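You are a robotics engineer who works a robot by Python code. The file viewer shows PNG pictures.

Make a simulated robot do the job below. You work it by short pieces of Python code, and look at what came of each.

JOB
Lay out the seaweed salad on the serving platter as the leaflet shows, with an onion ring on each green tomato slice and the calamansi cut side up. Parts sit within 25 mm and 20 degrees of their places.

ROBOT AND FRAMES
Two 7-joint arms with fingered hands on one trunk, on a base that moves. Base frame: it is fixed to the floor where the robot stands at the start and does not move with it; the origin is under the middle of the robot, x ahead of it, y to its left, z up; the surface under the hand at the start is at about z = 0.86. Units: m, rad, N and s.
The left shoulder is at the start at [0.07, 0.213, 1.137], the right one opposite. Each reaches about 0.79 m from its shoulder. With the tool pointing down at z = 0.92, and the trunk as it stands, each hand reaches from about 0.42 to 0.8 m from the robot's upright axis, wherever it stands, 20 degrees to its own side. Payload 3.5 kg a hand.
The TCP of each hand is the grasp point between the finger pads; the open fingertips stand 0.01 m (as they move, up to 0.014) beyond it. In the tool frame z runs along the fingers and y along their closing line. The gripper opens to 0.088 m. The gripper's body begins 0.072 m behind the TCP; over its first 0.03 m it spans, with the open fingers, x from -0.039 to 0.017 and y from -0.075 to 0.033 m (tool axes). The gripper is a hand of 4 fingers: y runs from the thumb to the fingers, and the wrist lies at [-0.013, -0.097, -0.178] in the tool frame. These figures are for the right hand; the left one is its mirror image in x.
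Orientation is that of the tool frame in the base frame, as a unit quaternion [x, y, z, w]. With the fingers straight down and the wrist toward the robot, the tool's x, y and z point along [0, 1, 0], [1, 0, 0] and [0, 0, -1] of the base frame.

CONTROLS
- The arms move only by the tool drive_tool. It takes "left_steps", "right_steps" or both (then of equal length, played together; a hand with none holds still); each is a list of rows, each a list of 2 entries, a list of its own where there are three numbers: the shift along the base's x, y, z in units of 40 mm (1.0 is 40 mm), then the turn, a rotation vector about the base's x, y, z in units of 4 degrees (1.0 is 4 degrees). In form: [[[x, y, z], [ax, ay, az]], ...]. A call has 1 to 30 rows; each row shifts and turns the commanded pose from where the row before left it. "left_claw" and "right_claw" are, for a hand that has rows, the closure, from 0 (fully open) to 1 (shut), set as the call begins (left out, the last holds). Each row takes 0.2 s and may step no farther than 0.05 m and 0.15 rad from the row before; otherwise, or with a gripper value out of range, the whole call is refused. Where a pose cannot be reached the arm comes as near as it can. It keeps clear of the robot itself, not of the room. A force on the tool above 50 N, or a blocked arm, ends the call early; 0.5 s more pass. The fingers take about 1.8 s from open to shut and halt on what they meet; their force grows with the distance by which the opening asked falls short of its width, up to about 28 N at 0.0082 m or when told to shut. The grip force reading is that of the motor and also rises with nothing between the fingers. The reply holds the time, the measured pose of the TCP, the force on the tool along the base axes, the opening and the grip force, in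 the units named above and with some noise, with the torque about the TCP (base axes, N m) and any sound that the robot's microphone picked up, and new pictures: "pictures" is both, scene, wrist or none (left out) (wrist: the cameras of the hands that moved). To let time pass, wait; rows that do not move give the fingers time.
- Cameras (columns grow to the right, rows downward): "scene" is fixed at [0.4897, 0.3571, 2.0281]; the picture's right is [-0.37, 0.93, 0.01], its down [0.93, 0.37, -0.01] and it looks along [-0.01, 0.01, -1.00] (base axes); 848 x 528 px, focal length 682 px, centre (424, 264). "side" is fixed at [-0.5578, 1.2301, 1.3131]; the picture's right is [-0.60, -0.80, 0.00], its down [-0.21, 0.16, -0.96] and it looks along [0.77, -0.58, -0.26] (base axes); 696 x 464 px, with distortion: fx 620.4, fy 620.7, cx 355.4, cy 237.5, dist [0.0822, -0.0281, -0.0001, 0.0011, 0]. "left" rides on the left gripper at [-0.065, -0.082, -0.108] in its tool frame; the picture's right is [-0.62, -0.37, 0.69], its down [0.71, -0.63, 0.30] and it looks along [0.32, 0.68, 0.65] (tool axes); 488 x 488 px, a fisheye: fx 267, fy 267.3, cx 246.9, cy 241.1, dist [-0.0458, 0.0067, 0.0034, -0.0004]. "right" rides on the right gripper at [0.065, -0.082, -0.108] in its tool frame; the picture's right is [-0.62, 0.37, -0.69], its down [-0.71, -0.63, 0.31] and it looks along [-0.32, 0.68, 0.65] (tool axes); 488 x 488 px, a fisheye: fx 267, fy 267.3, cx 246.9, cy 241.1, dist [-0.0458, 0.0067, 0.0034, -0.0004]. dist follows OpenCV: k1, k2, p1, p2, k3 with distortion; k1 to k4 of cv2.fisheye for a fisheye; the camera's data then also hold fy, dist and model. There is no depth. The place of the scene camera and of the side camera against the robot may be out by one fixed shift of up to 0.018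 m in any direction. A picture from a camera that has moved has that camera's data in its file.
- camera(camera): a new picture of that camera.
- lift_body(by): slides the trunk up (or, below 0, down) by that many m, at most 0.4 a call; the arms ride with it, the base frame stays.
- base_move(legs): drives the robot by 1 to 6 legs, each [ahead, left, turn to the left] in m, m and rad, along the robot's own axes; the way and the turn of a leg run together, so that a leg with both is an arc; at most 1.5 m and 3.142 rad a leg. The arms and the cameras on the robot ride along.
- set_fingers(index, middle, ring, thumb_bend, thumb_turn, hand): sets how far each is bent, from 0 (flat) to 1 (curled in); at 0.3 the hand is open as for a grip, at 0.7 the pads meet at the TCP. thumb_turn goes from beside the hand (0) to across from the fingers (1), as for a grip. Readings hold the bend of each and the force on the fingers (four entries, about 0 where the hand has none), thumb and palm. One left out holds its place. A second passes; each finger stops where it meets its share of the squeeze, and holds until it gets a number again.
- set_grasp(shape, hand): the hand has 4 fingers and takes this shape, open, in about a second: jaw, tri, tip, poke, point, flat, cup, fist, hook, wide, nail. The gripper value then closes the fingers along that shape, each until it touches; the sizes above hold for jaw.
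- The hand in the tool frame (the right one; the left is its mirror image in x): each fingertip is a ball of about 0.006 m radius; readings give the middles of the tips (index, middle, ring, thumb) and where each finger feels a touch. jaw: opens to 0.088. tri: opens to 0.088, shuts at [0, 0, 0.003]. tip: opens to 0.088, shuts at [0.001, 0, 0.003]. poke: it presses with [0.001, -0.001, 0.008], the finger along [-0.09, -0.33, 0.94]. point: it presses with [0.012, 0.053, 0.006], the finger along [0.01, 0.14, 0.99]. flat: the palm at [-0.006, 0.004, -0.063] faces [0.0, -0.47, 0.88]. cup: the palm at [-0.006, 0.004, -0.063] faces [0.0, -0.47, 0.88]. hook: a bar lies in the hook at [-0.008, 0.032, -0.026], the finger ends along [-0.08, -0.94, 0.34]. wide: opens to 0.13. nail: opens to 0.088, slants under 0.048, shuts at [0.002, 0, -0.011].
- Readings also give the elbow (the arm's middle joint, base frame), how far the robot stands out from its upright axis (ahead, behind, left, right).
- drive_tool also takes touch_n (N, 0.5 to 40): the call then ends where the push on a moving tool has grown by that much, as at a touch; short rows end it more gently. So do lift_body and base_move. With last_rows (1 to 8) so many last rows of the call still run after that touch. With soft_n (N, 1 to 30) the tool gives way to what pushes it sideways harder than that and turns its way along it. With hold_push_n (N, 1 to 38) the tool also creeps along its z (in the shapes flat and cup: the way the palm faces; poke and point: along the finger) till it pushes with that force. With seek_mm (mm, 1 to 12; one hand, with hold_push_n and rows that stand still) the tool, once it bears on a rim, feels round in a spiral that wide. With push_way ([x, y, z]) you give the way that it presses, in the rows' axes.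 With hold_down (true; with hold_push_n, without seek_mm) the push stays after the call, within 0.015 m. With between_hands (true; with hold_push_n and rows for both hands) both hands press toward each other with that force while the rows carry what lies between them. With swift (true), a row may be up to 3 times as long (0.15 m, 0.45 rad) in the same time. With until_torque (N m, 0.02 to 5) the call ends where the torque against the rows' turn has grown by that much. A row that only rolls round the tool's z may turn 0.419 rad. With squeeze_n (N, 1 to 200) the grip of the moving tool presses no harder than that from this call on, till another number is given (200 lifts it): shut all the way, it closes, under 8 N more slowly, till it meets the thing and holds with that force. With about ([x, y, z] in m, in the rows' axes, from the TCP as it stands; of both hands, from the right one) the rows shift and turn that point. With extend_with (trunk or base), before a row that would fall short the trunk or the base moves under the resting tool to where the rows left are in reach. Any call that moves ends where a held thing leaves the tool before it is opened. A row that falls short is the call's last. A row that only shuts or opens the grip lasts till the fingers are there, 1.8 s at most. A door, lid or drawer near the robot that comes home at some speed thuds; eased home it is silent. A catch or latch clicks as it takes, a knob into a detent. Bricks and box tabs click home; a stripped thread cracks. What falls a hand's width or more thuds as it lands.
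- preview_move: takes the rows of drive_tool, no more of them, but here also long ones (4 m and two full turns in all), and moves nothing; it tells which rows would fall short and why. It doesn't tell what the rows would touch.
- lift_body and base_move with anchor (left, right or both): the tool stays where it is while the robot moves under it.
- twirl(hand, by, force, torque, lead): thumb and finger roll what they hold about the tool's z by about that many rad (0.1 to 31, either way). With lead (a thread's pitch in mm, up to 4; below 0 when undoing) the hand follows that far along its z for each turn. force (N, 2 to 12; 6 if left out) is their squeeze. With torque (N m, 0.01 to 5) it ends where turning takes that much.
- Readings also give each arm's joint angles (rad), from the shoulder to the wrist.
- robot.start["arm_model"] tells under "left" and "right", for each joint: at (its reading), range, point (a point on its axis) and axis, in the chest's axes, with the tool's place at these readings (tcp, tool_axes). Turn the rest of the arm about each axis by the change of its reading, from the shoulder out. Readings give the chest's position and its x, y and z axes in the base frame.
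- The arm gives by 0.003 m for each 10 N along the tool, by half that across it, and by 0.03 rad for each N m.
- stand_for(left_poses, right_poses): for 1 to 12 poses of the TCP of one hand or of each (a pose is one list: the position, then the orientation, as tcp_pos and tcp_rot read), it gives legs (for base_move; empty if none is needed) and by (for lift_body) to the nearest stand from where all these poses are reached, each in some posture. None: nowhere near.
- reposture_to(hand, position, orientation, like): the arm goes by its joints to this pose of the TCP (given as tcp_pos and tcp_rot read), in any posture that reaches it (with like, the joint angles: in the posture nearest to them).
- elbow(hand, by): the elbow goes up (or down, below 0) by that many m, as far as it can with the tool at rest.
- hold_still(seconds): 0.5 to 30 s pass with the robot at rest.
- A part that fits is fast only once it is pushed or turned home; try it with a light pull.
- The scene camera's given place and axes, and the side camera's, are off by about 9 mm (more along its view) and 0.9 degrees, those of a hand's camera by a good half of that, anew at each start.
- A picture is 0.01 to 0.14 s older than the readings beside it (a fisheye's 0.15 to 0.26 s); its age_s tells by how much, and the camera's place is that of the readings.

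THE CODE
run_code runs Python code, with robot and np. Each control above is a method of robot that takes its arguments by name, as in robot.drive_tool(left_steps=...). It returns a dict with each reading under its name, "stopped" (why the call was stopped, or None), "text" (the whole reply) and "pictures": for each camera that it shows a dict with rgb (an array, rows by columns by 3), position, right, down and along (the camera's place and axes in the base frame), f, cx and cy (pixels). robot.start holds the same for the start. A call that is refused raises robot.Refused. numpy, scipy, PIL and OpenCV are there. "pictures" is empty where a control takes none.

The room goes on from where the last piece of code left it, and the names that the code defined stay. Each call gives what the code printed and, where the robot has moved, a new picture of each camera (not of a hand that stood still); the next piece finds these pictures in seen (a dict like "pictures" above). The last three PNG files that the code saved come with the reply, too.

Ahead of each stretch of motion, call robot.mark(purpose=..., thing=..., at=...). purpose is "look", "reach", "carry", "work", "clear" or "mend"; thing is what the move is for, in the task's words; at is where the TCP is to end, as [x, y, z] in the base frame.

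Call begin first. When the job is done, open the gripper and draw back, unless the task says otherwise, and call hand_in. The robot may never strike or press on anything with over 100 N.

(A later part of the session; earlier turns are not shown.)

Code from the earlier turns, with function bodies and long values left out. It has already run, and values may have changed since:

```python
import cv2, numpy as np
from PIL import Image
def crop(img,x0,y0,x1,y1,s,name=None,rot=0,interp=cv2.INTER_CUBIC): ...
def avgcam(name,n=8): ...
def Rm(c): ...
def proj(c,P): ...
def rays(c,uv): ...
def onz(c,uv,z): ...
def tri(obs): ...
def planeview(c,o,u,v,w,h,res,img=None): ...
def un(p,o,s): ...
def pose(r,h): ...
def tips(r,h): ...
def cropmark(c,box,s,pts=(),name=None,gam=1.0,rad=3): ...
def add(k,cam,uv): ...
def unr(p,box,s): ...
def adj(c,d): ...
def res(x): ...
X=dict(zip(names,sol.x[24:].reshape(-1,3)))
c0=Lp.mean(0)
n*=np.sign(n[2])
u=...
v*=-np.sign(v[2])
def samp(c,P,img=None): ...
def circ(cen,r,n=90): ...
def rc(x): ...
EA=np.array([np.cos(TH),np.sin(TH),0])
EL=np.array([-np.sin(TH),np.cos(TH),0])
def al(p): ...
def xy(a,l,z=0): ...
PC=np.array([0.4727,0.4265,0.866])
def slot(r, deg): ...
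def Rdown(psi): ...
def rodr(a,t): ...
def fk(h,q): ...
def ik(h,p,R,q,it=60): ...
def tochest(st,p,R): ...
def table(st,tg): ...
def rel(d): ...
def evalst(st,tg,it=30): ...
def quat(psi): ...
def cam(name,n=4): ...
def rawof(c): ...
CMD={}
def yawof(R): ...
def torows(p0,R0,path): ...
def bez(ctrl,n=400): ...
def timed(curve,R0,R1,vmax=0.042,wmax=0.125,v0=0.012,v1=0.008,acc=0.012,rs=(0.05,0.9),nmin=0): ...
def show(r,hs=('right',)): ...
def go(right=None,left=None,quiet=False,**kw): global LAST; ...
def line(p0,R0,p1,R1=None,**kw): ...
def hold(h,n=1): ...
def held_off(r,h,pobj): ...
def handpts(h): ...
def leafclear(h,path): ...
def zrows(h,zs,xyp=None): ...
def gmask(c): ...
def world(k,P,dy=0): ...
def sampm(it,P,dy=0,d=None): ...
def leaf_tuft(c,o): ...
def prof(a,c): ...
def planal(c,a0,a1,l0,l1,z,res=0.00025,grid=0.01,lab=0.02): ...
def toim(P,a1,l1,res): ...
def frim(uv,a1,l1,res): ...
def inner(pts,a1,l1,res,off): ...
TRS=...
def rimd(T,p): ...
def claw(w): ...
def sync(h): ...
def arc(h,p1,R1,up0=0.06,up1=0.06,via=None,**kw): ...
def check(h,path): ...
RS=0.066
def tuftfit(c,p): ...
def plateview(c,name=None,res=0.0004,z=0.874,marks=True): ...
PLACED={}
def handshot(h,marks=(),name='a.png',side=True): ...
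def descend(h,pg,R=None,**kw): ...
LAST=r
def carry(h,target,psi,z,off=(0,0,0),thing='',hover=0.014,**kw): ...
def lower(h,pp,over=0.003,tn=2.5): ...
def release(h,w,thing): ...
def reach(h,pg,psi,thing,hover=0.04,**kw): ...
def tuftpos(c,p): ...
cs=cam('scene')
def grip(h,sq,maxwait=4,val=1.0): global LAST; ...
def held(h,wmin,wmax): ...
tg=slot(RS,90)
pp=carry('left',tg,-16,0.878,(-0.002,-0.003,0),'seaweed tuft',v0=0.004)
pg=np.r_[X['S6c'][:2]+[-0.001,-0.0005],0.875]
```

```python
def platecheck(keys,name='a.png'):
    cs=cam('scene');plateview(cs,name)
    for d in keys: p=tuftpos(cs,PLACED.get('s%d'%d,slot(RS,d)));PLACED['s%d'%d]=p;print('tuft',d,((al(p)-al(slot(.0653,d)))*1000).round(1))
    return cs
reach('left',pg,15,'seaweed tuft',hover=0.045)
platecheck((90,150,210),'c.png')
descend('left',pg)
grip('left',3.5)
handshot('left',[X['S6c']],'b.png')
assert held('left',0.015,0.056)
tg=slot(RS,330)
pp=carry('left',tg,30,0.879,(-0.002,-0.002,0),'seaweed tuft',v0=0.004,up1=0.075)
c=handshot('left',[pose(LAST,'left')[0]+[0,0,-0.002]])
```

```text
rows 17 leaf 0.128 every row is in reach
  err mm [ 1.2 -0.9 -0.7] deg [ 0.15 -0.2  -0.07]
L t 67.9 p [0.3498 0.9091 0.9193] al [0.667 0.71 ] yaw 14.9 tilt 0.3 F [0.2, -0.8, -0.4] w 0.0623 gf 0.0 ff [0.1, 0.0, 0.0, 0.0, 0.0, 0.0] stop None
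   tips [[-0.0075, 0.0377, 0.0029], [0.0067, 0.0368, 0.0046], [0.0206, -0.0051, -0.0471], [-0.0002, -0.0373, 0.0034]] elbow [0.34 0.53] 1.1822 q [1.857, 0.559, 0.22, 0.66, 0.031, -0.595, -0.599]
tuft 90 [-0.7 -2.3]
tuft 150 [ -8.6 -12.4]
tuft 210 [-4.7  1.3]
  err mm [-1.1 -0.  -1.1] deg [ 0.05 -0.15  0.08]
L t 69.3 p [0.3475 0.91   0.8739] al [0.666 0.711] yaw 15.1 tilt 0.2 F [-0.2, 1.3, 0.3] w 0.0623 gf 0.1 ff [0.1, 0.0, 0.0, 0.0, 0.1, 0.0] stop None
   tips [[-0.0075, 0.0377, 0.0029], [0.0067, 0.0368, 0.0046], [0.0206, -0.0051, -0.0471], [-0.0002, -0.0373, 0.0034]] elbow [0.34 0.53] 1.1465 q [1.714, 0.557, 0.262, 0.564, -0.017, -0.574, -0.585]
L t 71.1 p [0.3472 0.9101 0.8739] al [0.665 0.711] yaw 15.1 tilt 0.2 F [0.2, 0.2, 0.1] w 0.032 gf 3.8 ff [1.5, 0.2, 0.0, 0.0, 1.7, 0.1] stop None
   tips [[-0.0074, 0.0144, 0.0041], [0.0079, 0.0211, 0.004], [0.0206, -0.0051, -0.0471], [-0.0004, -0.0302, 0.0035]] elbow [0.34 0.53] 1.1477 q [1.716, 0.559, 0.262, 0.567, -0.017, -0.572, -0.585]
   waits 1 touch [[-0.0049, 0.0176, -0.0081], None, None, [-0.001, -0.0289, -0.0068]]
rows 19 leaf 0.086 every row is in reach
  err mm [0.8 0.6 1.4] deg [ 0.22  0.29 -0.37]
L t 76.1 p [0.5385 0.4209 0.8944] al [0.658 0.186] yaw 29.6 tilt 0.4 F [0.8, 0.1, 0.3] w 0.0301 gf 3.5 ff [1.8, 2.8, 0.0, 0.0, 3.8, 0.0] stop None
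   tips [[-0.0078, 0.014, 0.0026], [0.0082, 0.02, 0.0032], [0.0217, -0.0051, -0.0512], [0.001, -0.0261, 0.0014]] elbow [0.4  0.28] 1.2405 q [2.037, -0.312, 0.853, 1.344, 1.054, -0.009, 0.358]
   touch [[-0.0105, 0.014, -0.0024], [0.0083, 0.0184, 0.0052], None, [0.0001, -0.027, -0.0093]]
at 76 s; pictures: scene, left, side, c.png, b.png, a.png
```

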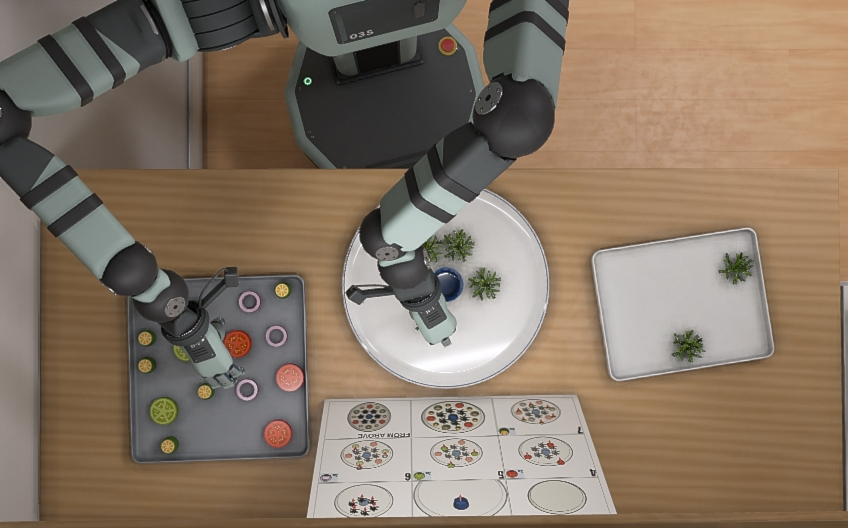

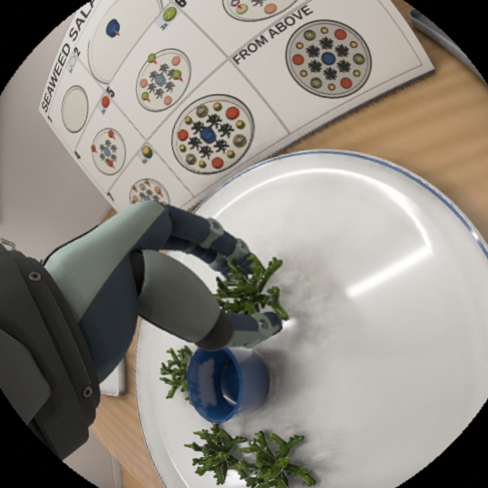

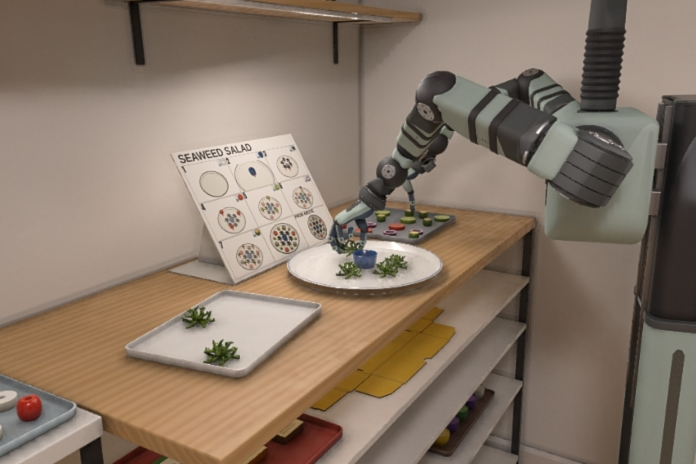

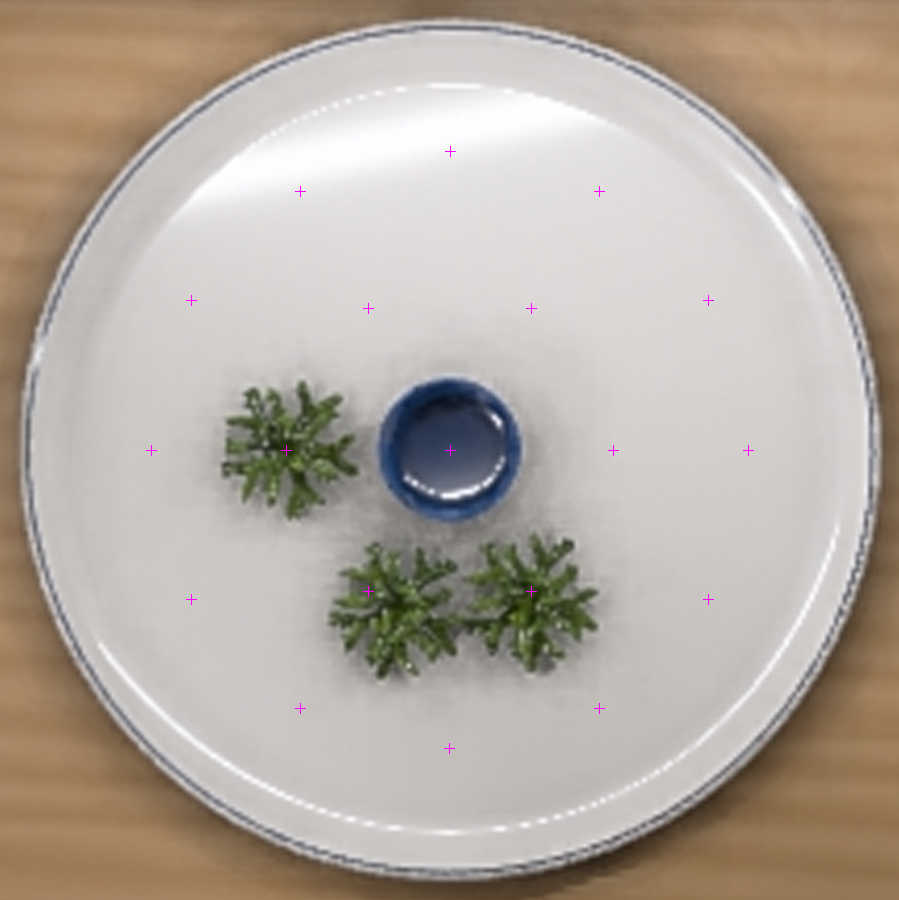

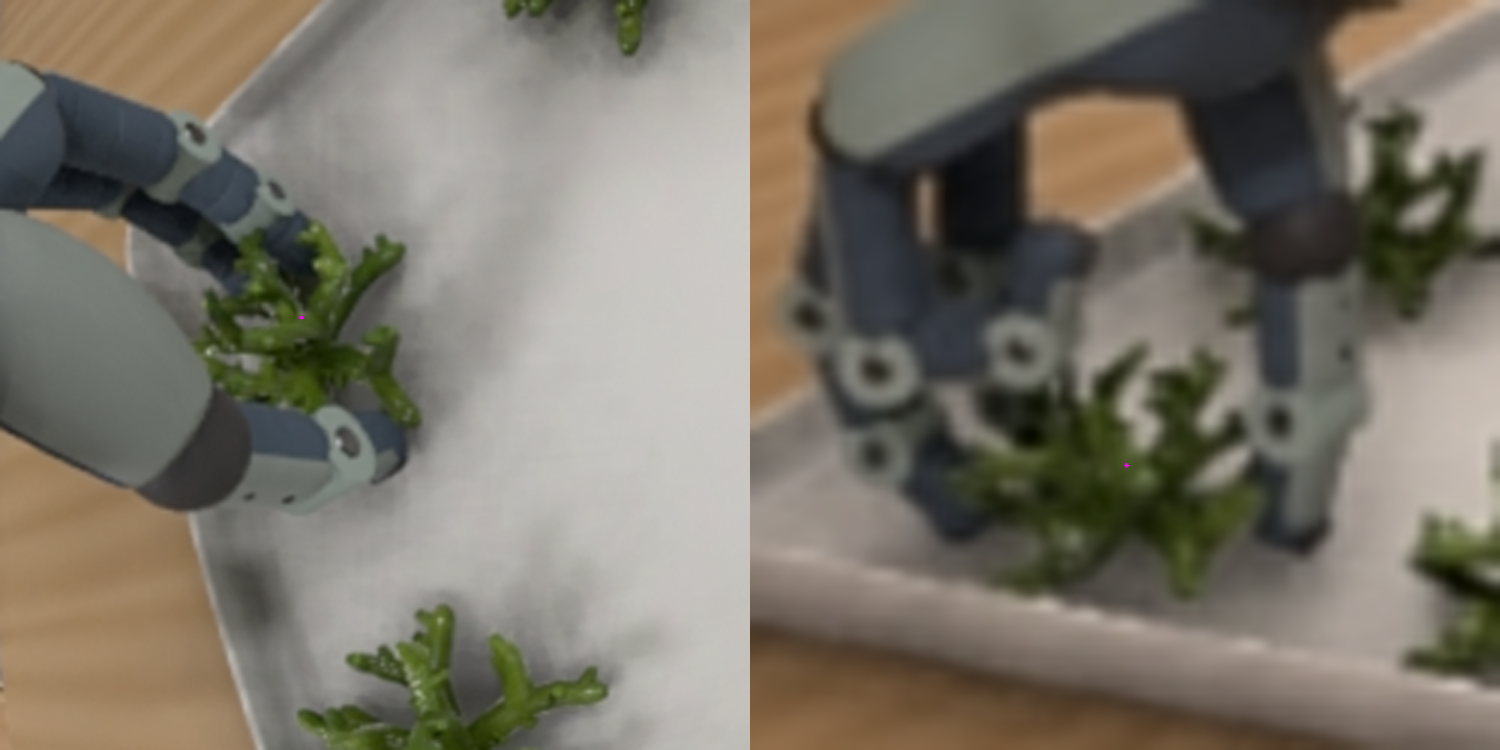

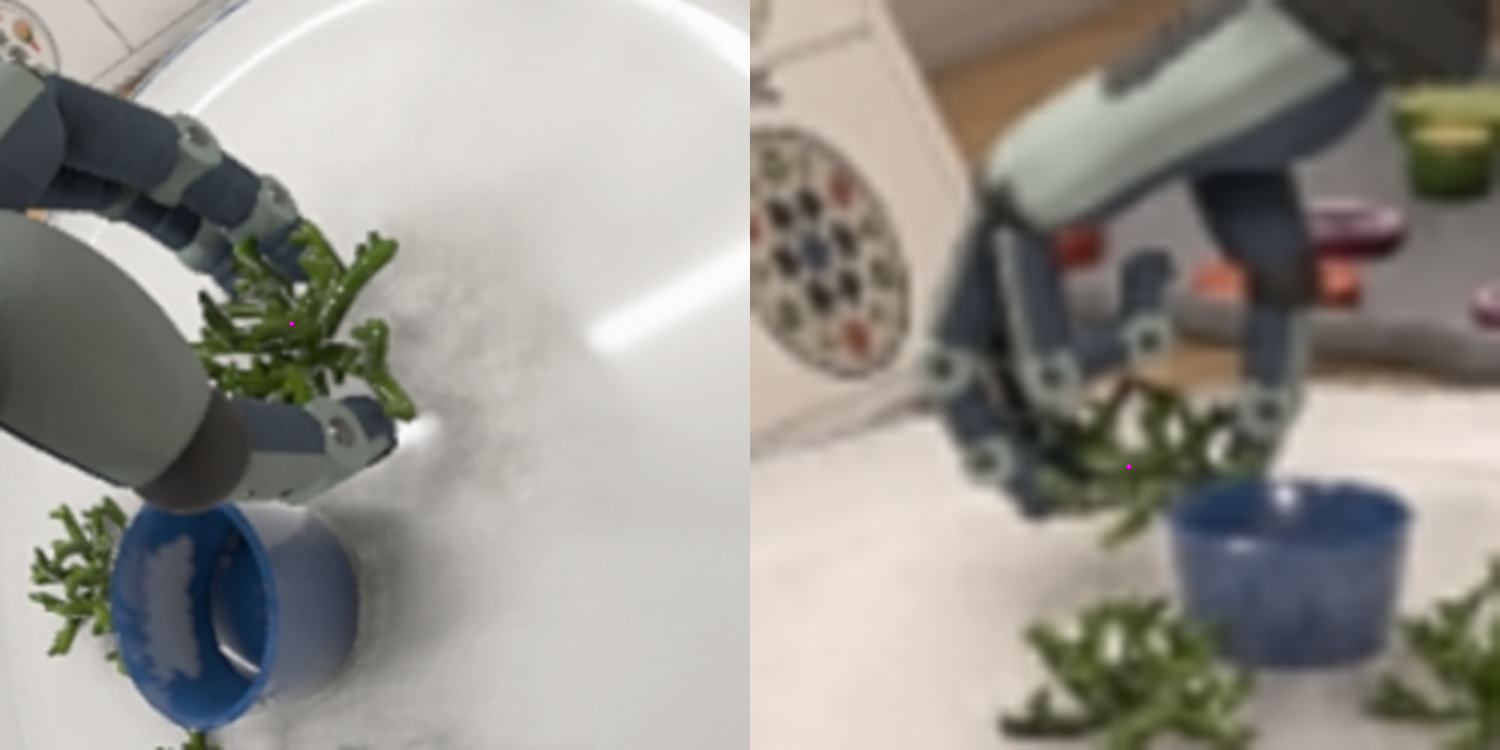

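```python
cL=c
lower('left',pp);release('left',0.062,'seaweed tuft')
handshot('left',[tg+[0,0,.009]],'b.png')
Rk=Rdown(rel(12));pg=np.r_[X['S4c'][:2],0.875]-0.003*Rk[:,1]
reach('left',pg,12,'seaweed tuft',hover=0.04,up0=0.1)
platecheck((90,150,210,330),'c.png')
c=cam('left');a4,l4=al(X['S4c'])
im=planal(c,a4-.06,a4+.06,l4-.06,l4+.06,0.8724,0.0002)
for P in [xy(TRS[2][1]/TRS[2][0][0]-TRS[2][0][1]/TRS[2][0][0]*l,l) for l in np.arange(l4-.05,l4+.05,.005)]+[X['S4c']]+list(tips(LAST,'left')[[0,1,3]]):
    q=toim(P,a4+.06,l4+.06,0.0002)[0];cv2.circle(im,(int(q[0]),int(q[1])),2,(255,0,255),-1)
o=X['Lb']-((X['Lb']-c0)@n)*n
LF=planeview(cL,o-0.045*u-0.045*v,u,v,0.09,0.09,0.00015)
Image.fromarray(np.hstack([im[:599,:599],LF[:599,:599]])).save('a.png')
print([round(rimd(TRS,p),4) for p in tips(LAST,'left')])
```

```text
lowered [0.5373 0.4206 0.8785] dxy [-0.4  0.3 -0.5] F [0.1, 0.1, -0.8] ff [1.6, 3.4, 0.0, 0.1, 4.1, 0.1] w 0.03 stopped in row 6 (le
released w 0.062 ff [0.1, 0.1, 0.0, 0.0, 0.1, 0.1] [0.5374 0.4208 0.8783]
rows 17 leaf 0.084 every row is in reach
  err mm [-1.   0.1 -0.8] deg [-0.26  0.01  0.36]
L t 84.2 p [0.4158 0.8401 0.9142] al [0.702 0.621] yaw 12.4 tilt 0.3 F [0.0, 0.0, 0.1] w 0.0616 gf 0.1 ff [0.0, 0.0, 0.0, 0.1, 0.1, 0.0] stop None
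   tips [[-0.0083, 0.0366, 0.0029], [0.0084, 0.0376, 0.0028], [0.0208, -0.0059, -0.0465], [-0.0005, -0.038, 0.0017]] elbow [0.35 0.51] 1.1981 q [1.881, 0.52, 0.583, 0.84, 0.41, -0.4, -0.852]
tuft 90 [-0.6 -2.8]
tuft 150 [ -8.7 -12.5]
tuft 210 [-4.6  1.2]
tuft 330 [-7.   2.7]
[np.float64(0.0027), np.float64(0.0029), np.float64(0.0471), np.float64(0.0776)]
at 84 s; pictures: scene, left, side, b.png, c.png, a.png
```

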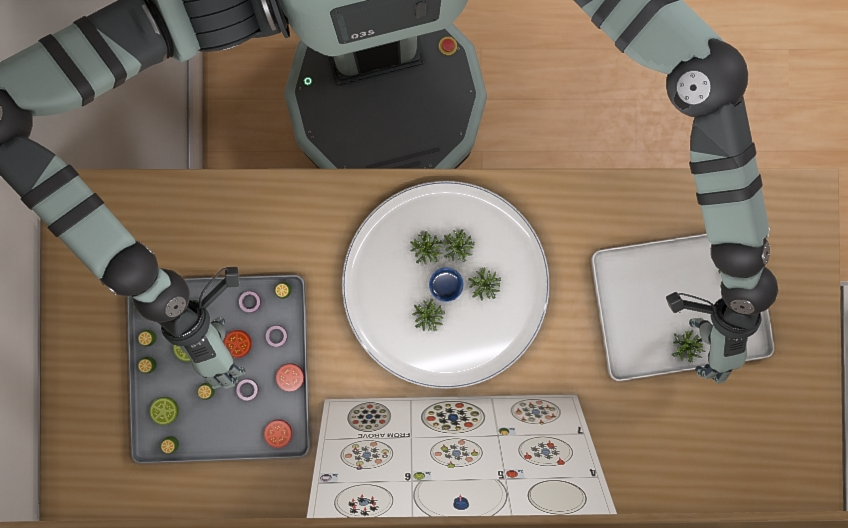

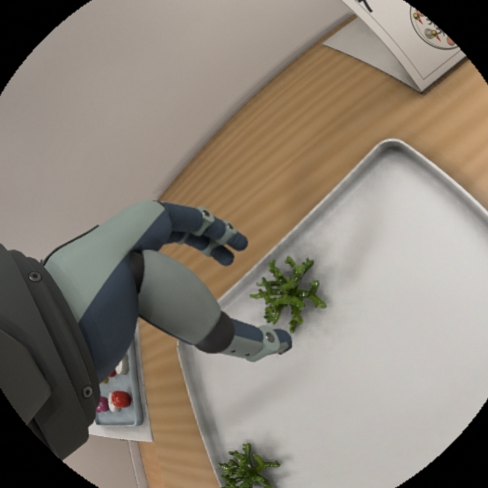

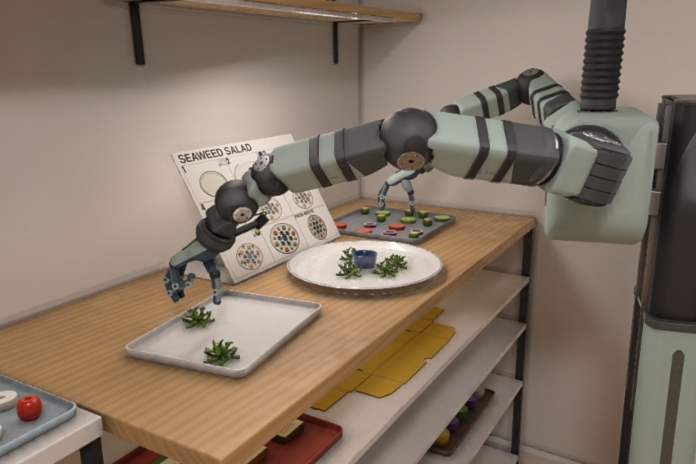

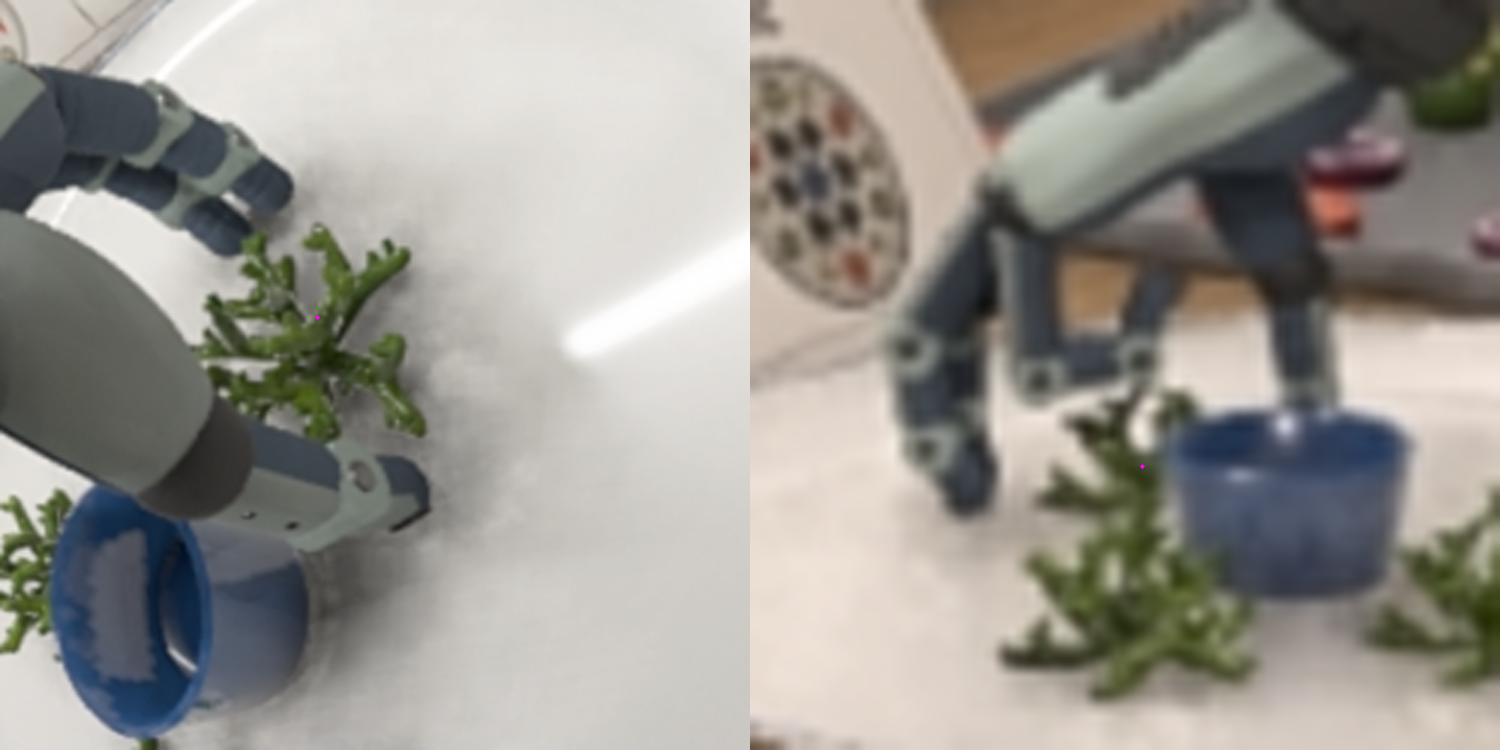

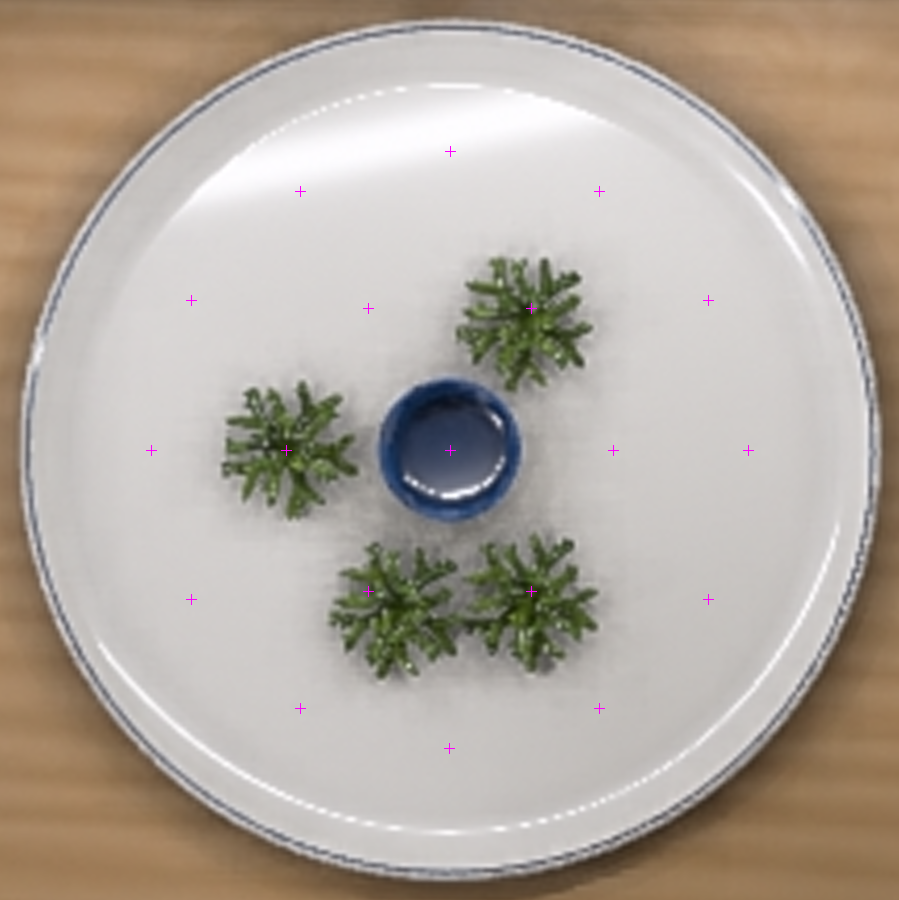

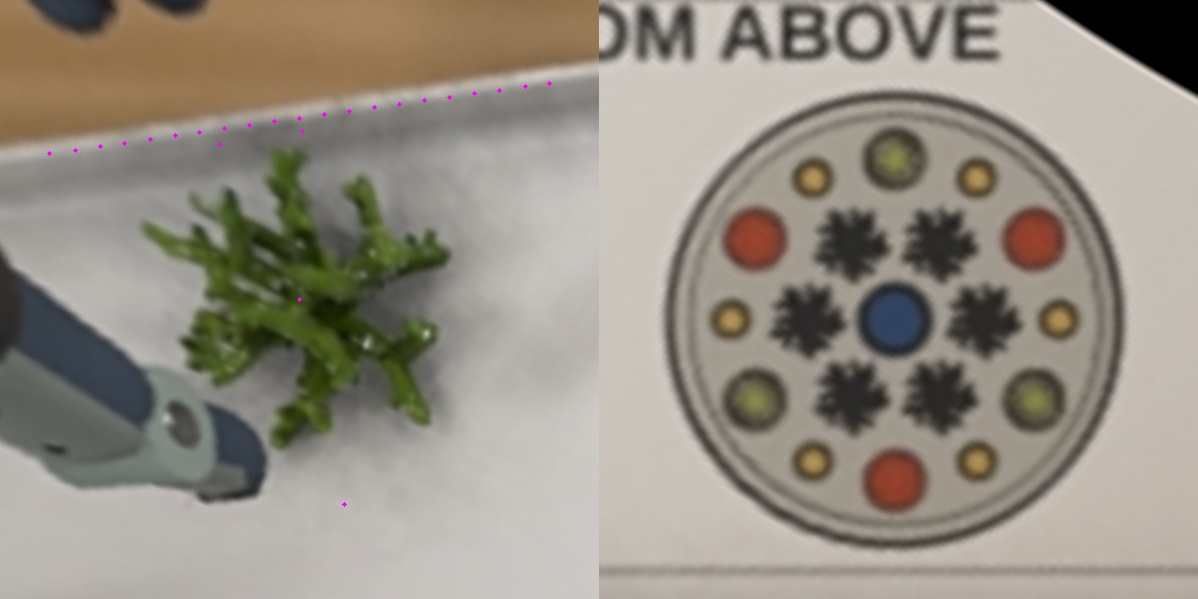

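```python
sync('left');p0,R0=CMD['left'];ey=np.array([np.cos(rel(8)),np.sin(rel(8)),0])
path=[(np.r_[(p0-s*ey)[:2],z],R0.copy()) for z,s in [(0.905,0.0),(0.894,0.0015),(0.886,0.0042),(0.881,0.0058),(0.8775,0.0062),(0.875,0.0062)]]
r=go(left=path);print([round(rimd(TRS,p),4) for p in tips(LAST,'left')])
handshot('left',[X['S4c']],'a.png')
grip('left',3.5)
handshot('left',[X['S4c'],pose(LAST,'left')[0]+[0,0,-.002]],'b.png');
```

```text
err mm [ 0.8 -1.3  1.2] deg [0. 0. 0.]
L t 85.7 p [0.4112 0.8357 0.8762] al [0.696 0.618] yaw 12.4 tilt 0.3 F [-0.5, 0.0, 1.3] w 0.0611 gf 0.0 ff [0.1, 0.5, 0.1, 0.0, 0.0, 0.0] stop None
   tips [[-0.0083, 0.0366, 0.0029], [0.0084, 0.0376, 0.0028], [0.0208, -0.0059, -0.0465], [-0.0005, -0.038, 0.0017]] elbow [0.35 0.52] 1.1773 q [1.815, 0.538, 0.588, 0.866, 0.354, -0.333, -0.841]
[np.float64(0.0088), np.float64(0.0091), np.float64(0.0533), np.float64(0.0838)]
L t 87.2 p [0.4113 0.8357 0.8766] al [0.697 0.618] yaw 12.4 tilt 0.2 F [0.2, -0.5, 0.7] w 0.0339 gf 3.5 ff [0.7, 1.5, 0.0, 0.0, 1.9, 0.0] stop None
   tips [[-0.0061, 0.0218, 0.0026], [0.0073, 0.0223, 0.0041], [0.0208, -0.0059, -0.0465], [-0.0003, -0.0244, 0.0038]] elbow [0.35 0.52] 1.1773 q [1.815, 0.536, 0.586, 0.864, 0.356, -0.335, -0.841]
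   waits 0 touch [[-0.0064, 0.0224, -0.0082], [0.0057, 0.0208, 0.0066], None, [0.0005, -0.0221, 0.0074]]
at 87 s; pictures: scene, left, side, a.png, b.png
```

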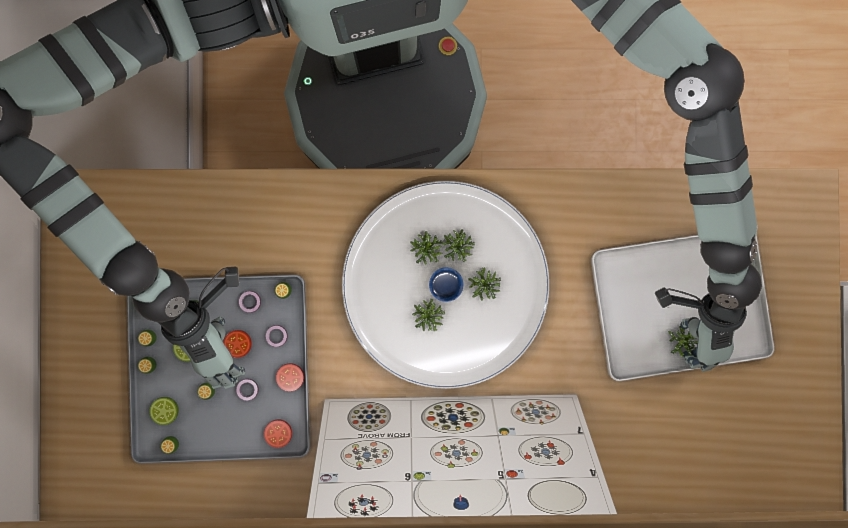

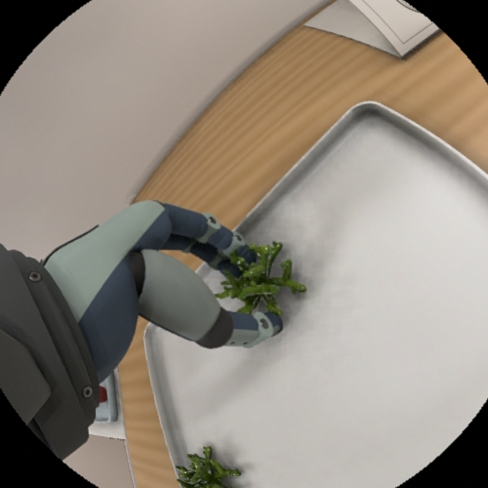

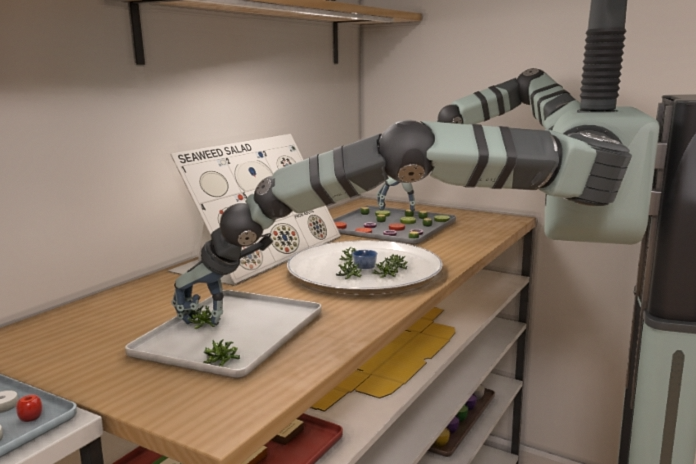

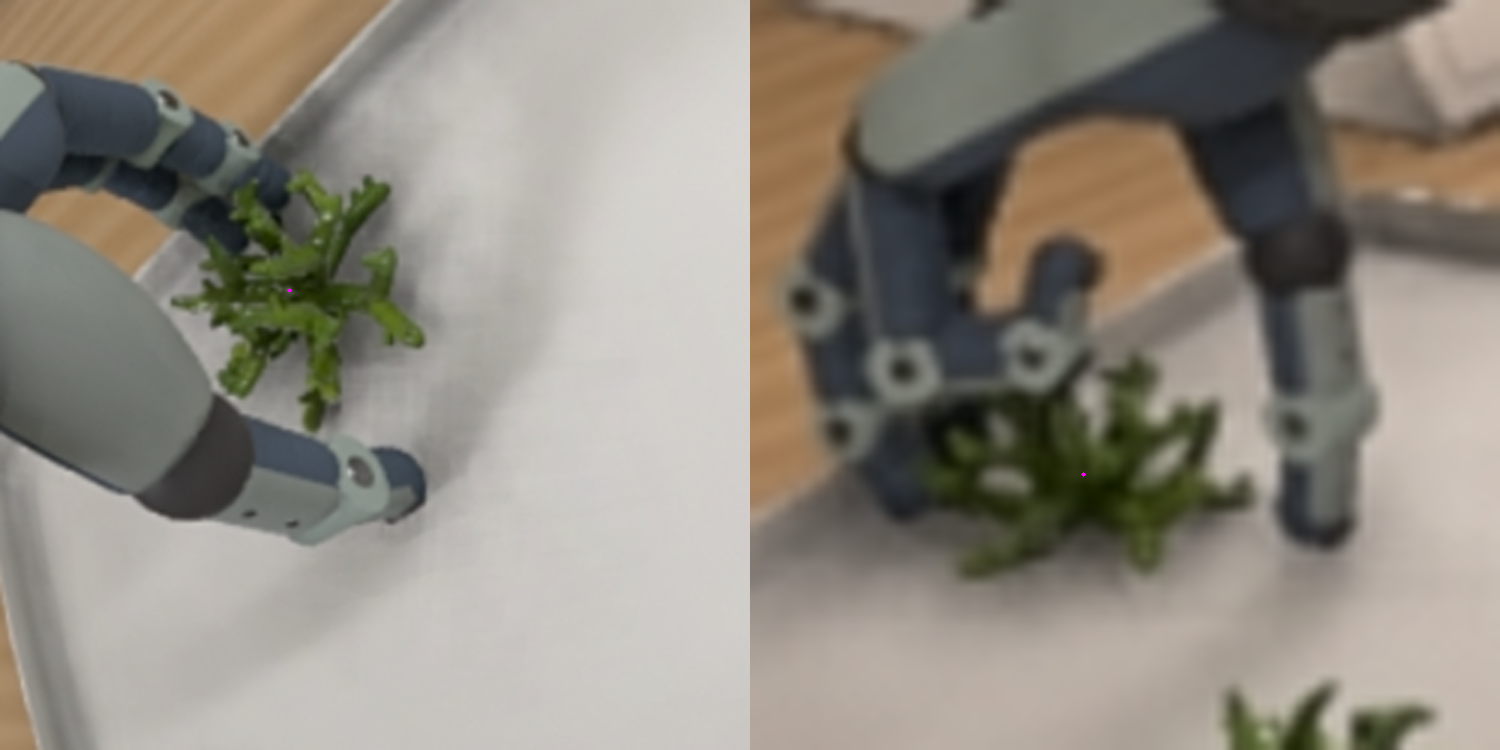

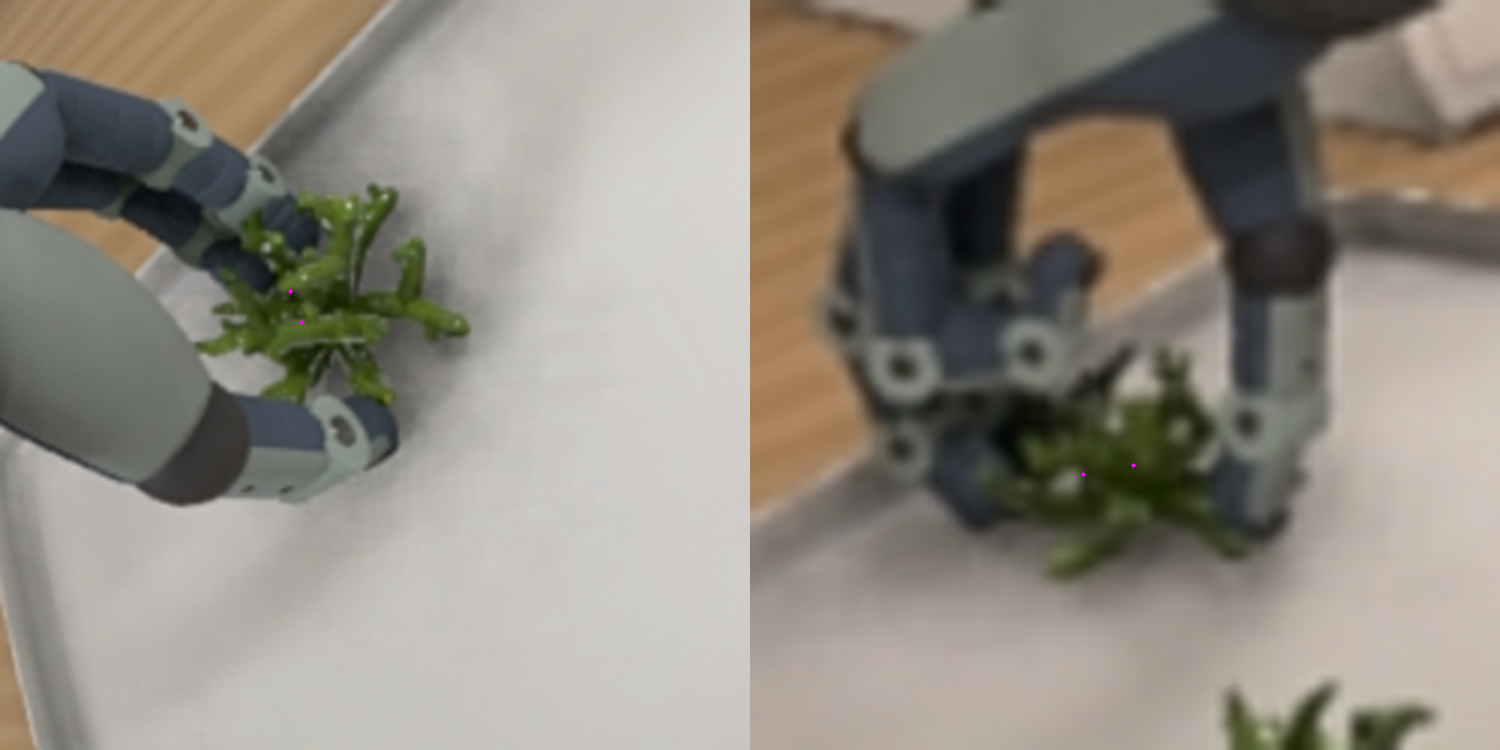

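```python
def tipset(w,h='left'):
    y=w/2+0.006;return np.array([[-.007,y,0],[.007,y,0],[0,-y,0]])
def clear_at(tgt,psi,off,w,obst):
    R=Rdown(rel(psi));p=np.asarray(tgt)-R@np.asarray(off,float);m={}
    for ww in (0.03,0.045,w):
        Q=p+tipset(ww)@R.T
        for nm,c_,r_ in obst: m[nm]=min(m.get(nm,9),np.linalg.norm(Q[:,:2]-c_[:2],axis=1).min()-r_-0.006)
    k=min(m,key=m.get);return round(m[k]*1000,1),k
ob=[('cup',PC,0.031)]+[(k,p,0.026) for k,p in PLACED.items()]
for d in (270,30):
    for off in ((-0.008,-0.008,0),(-0.002,-0.004,0)):
        print(d,off,[(psi,)+clear_at(slot(0.067,d),psi,off,0.06,ob) for psi in range(-70,71,10)])
```

```text
270 (-0.008, -0.008, 0) [(-70, np.float64(1.0), 'cup'), (-60, np.float64(2.4), 'cup'), (-50, np.float64(5.1), 'cup'), (-40, np.float64(8.9), 'cup'), (-30, np.float64(10.1), 's330'), (-20, np.float64(4.9), 's330'), (-10, np.float64(-1.9), 's330'), (0, np.float64(-9.3), 's330'), (10, np.float64(-14.9), 's330'), (20, np.float64(-16.5), 's330'), (30, np.float64(-13.4), 's330'), (40, np.float64(-13.6), 's330'), (50, np.float64(-9.8), 's330'), (60, np.float64(-13.8), 'cup'), (70, np.float64(-16.5), 'cup')]
270 (-0.002, -0.004, 0) [(-70, np.float64(0.4), 'cup'), (-60, np.float64(3.9), 'cup'), (-50, np.float64(8.4), 'cup'), (-40, np.float64(8.2), 's210'), (-30, np.float64(6.8), 's210'), (-20, np.float64(7.1), 's210'), (-10, np.float64(4.2), 's330'), (0, np.float64(-2.4), 's330'), (10, np.float64(-7.7), 's330'), (20, np.float64(-10.8), 's330'), (30, np.float64(-10.5), 's330'), (40, np.float64(-10.1), 's330'), (50, np.float64(-9.8), 's330'), (60, np.float64(-6.6), 'cup'), (70, np.float64(-10.2), 'cup')]
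30 (-0.008, -0.008, 0) [(-70, np.float64(1.2), 's330'), (-60, np.float64(8.6), 's330'), (-50, np.float64(14.8), 's90'), (-40, np.float64(10.6), 's90'), (-30, np.float64(7.2), 's90'), (-20, np.float64(5.0), 's90'), (-10, np.float64(4.3), 's90'), (0, np.float64(5.1), 's90'), (10, np.float64(7.4), 's90'), (20, np.float64(5.8), 'cup'), (30, np.float64(2.8), 'cup'), (40, np.float64(1.2), 'cup'), (50, np.float64(1.0), 'cup'), (60, np.float64(2.4), 'cup'), (70, np.float64(5.1), 'cup')]
30 (-0.002, -0.004, 0) [(-70, np.float64(-2.2), 's330'), (-60, np.float64(3.7), 's330'), (-50, np.float64(7.7), 's90'), (-40, np.float64(4.0), 's90'), (-30, np.float64(1.8), 's90'), (-20, np.float64(1.4), 's90'), (-10, np.float64(2.9), 's90'), (0, np.float64(5.9), 's90'), (10, np.float64(2.7), 'cup'), (20, np.float64(-0.4), 'cup'), (30, np.float64(-1.9), 'cup'), (40, np.float64(-1.7), 'cup'), (50, np.float64(0.4), 'cup'), (60, np.float64(3.9), 'cup'), (70, np.float64(2.4), 's330')]
at 87 s; pictures: none, as the robot has not moved
```

```python
assert held('left',0.015,0.056)
tg=slot(0.067,30)
pp=carry('left',tg,10,0.881,(-0.007,-0.006,0),'seaweed tuft',v0=0.004,up1=0.07,hover=0.016)
c=handshot('left',[pose(LAST,'left')[0]+[0,0,-0.002]])
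```

```text
rows 16 leaf 0.08 every row is in reach
  err mm [-0.3  0.4 -1.6] deg [ 0.06  0.1  -0.2 ]
L t 90.8 p [0.5148 0.489  0.8954] al [0.661 0.258] yaw 9.8 tilt 0.1 F [0.5, 0.8, 0.0] w 0.0239 gf 3.0 ff [0.9, 2.2, 0.0, 0.0, 3.7, 0.0] stop None
   tips [[-0.0073, 0.0165, 0.0035], [0.0067, 0.0193, 0.0038], [0.0211, -0.0048, -0.0507], [-0.0006, -0.0215, 0.0029]] elbow [0.39 0.39] 1.247 q [2.005, 0.091, 0.899, 1.581, 0.838, 0.215, -0.152]
   touch [[-0.0046, 0.02, -0.0088], [0.0073, 0.0156, 0.0041], None, [0.0007, -0.0228, 0.0006]]
at 91 s; pictures: scene, left, side, a.png
```

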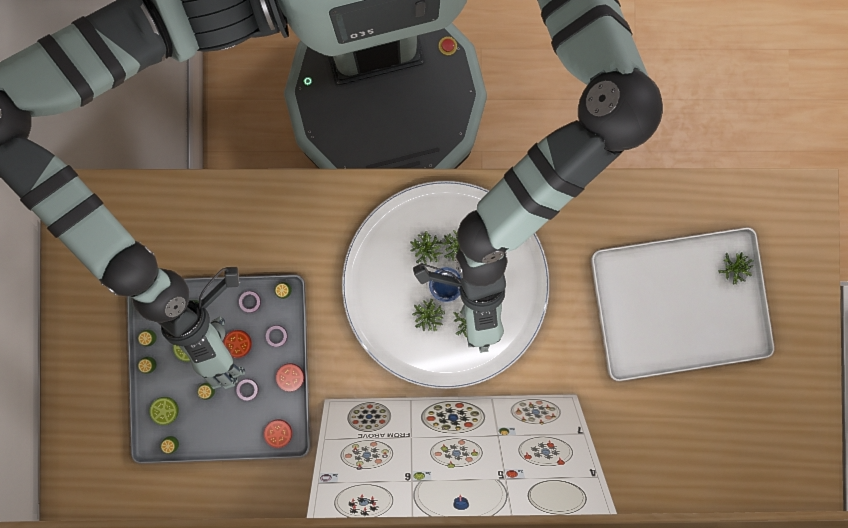

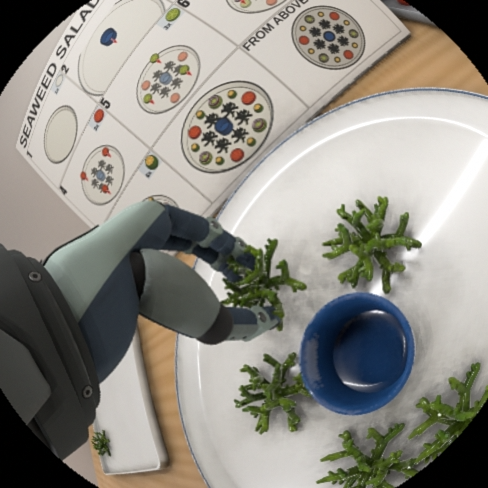

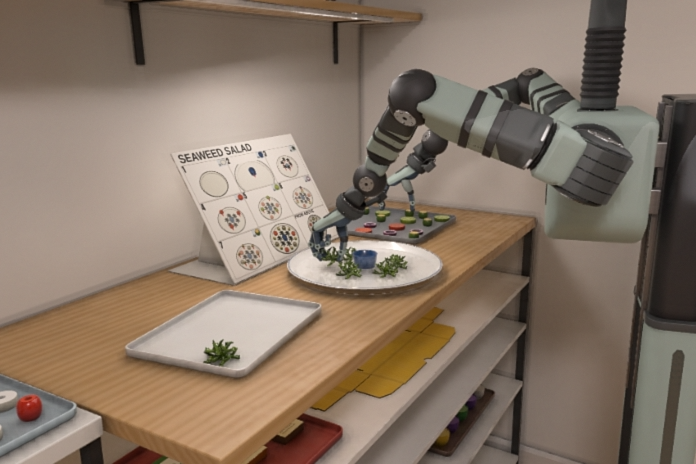

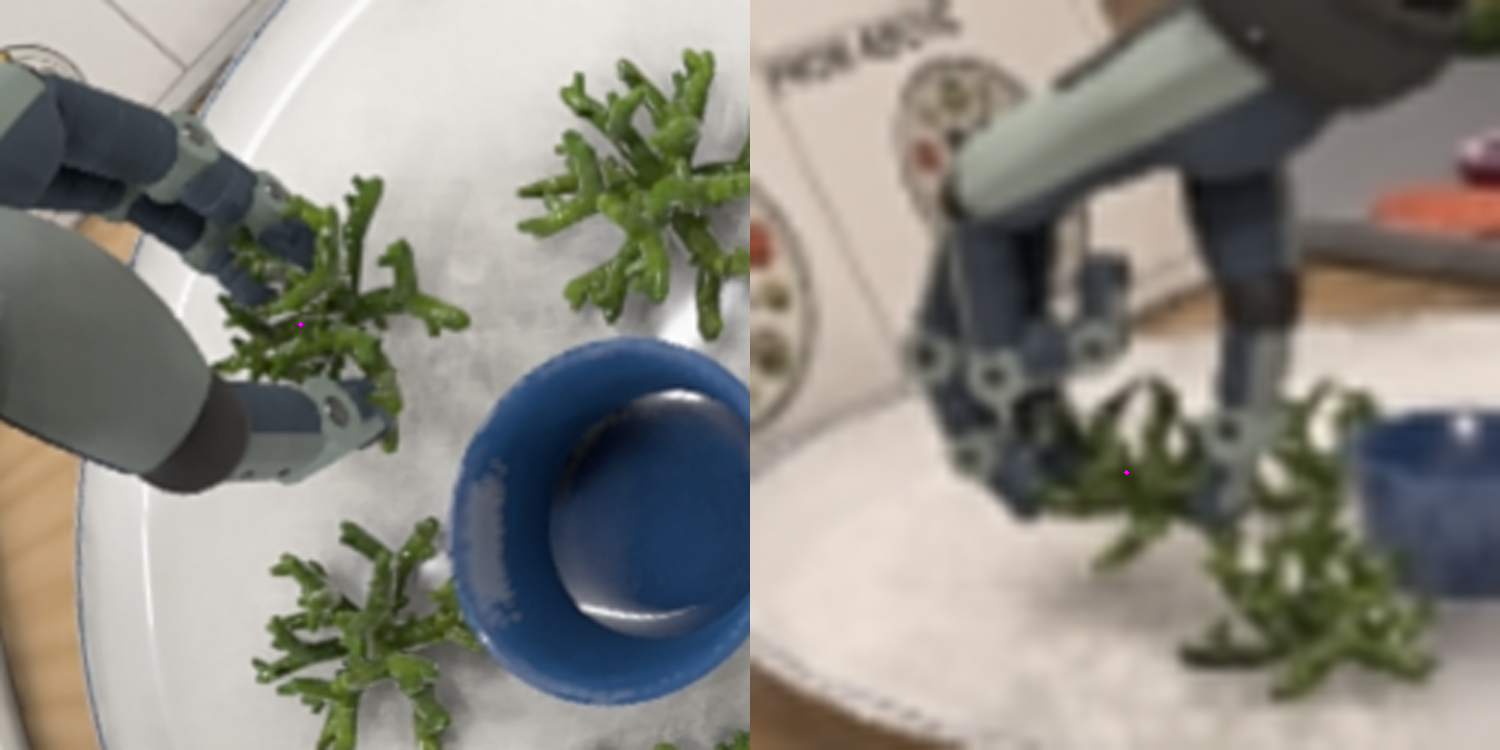

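```python
Rp=Rdown(rel(10));pp=np.r_[(tg-Rp@np.array([-0.010,-0.010,0]))[:2],0.882]
print(clear_at(tg,10,(-0.010,-0.010,0),0.062,ob))
lower('left',pp);release('left',0.063,'seaweed tuft')
handshot('left',[tg+[0,0,.009]],'b.png');
```

```text
(np.float64(6.6), 's90')
lowered [0.5175 0.4928 0.8845] dxy [ 0.6 -0.4  2.5] F [-0.5, 0.3, 0.8] ff [0.9, 3.0, 0.1, 0.0, 4.7, 0.0] w 0.0239 stopped in row 5 (le
released w 0.0642 ff [0.0, 0.1, 0.1, 0.1, 0.0, 0.0] [0.5175 0.4929 0.8829]
at 95 s; pictures: scene, left, side, b.png
```

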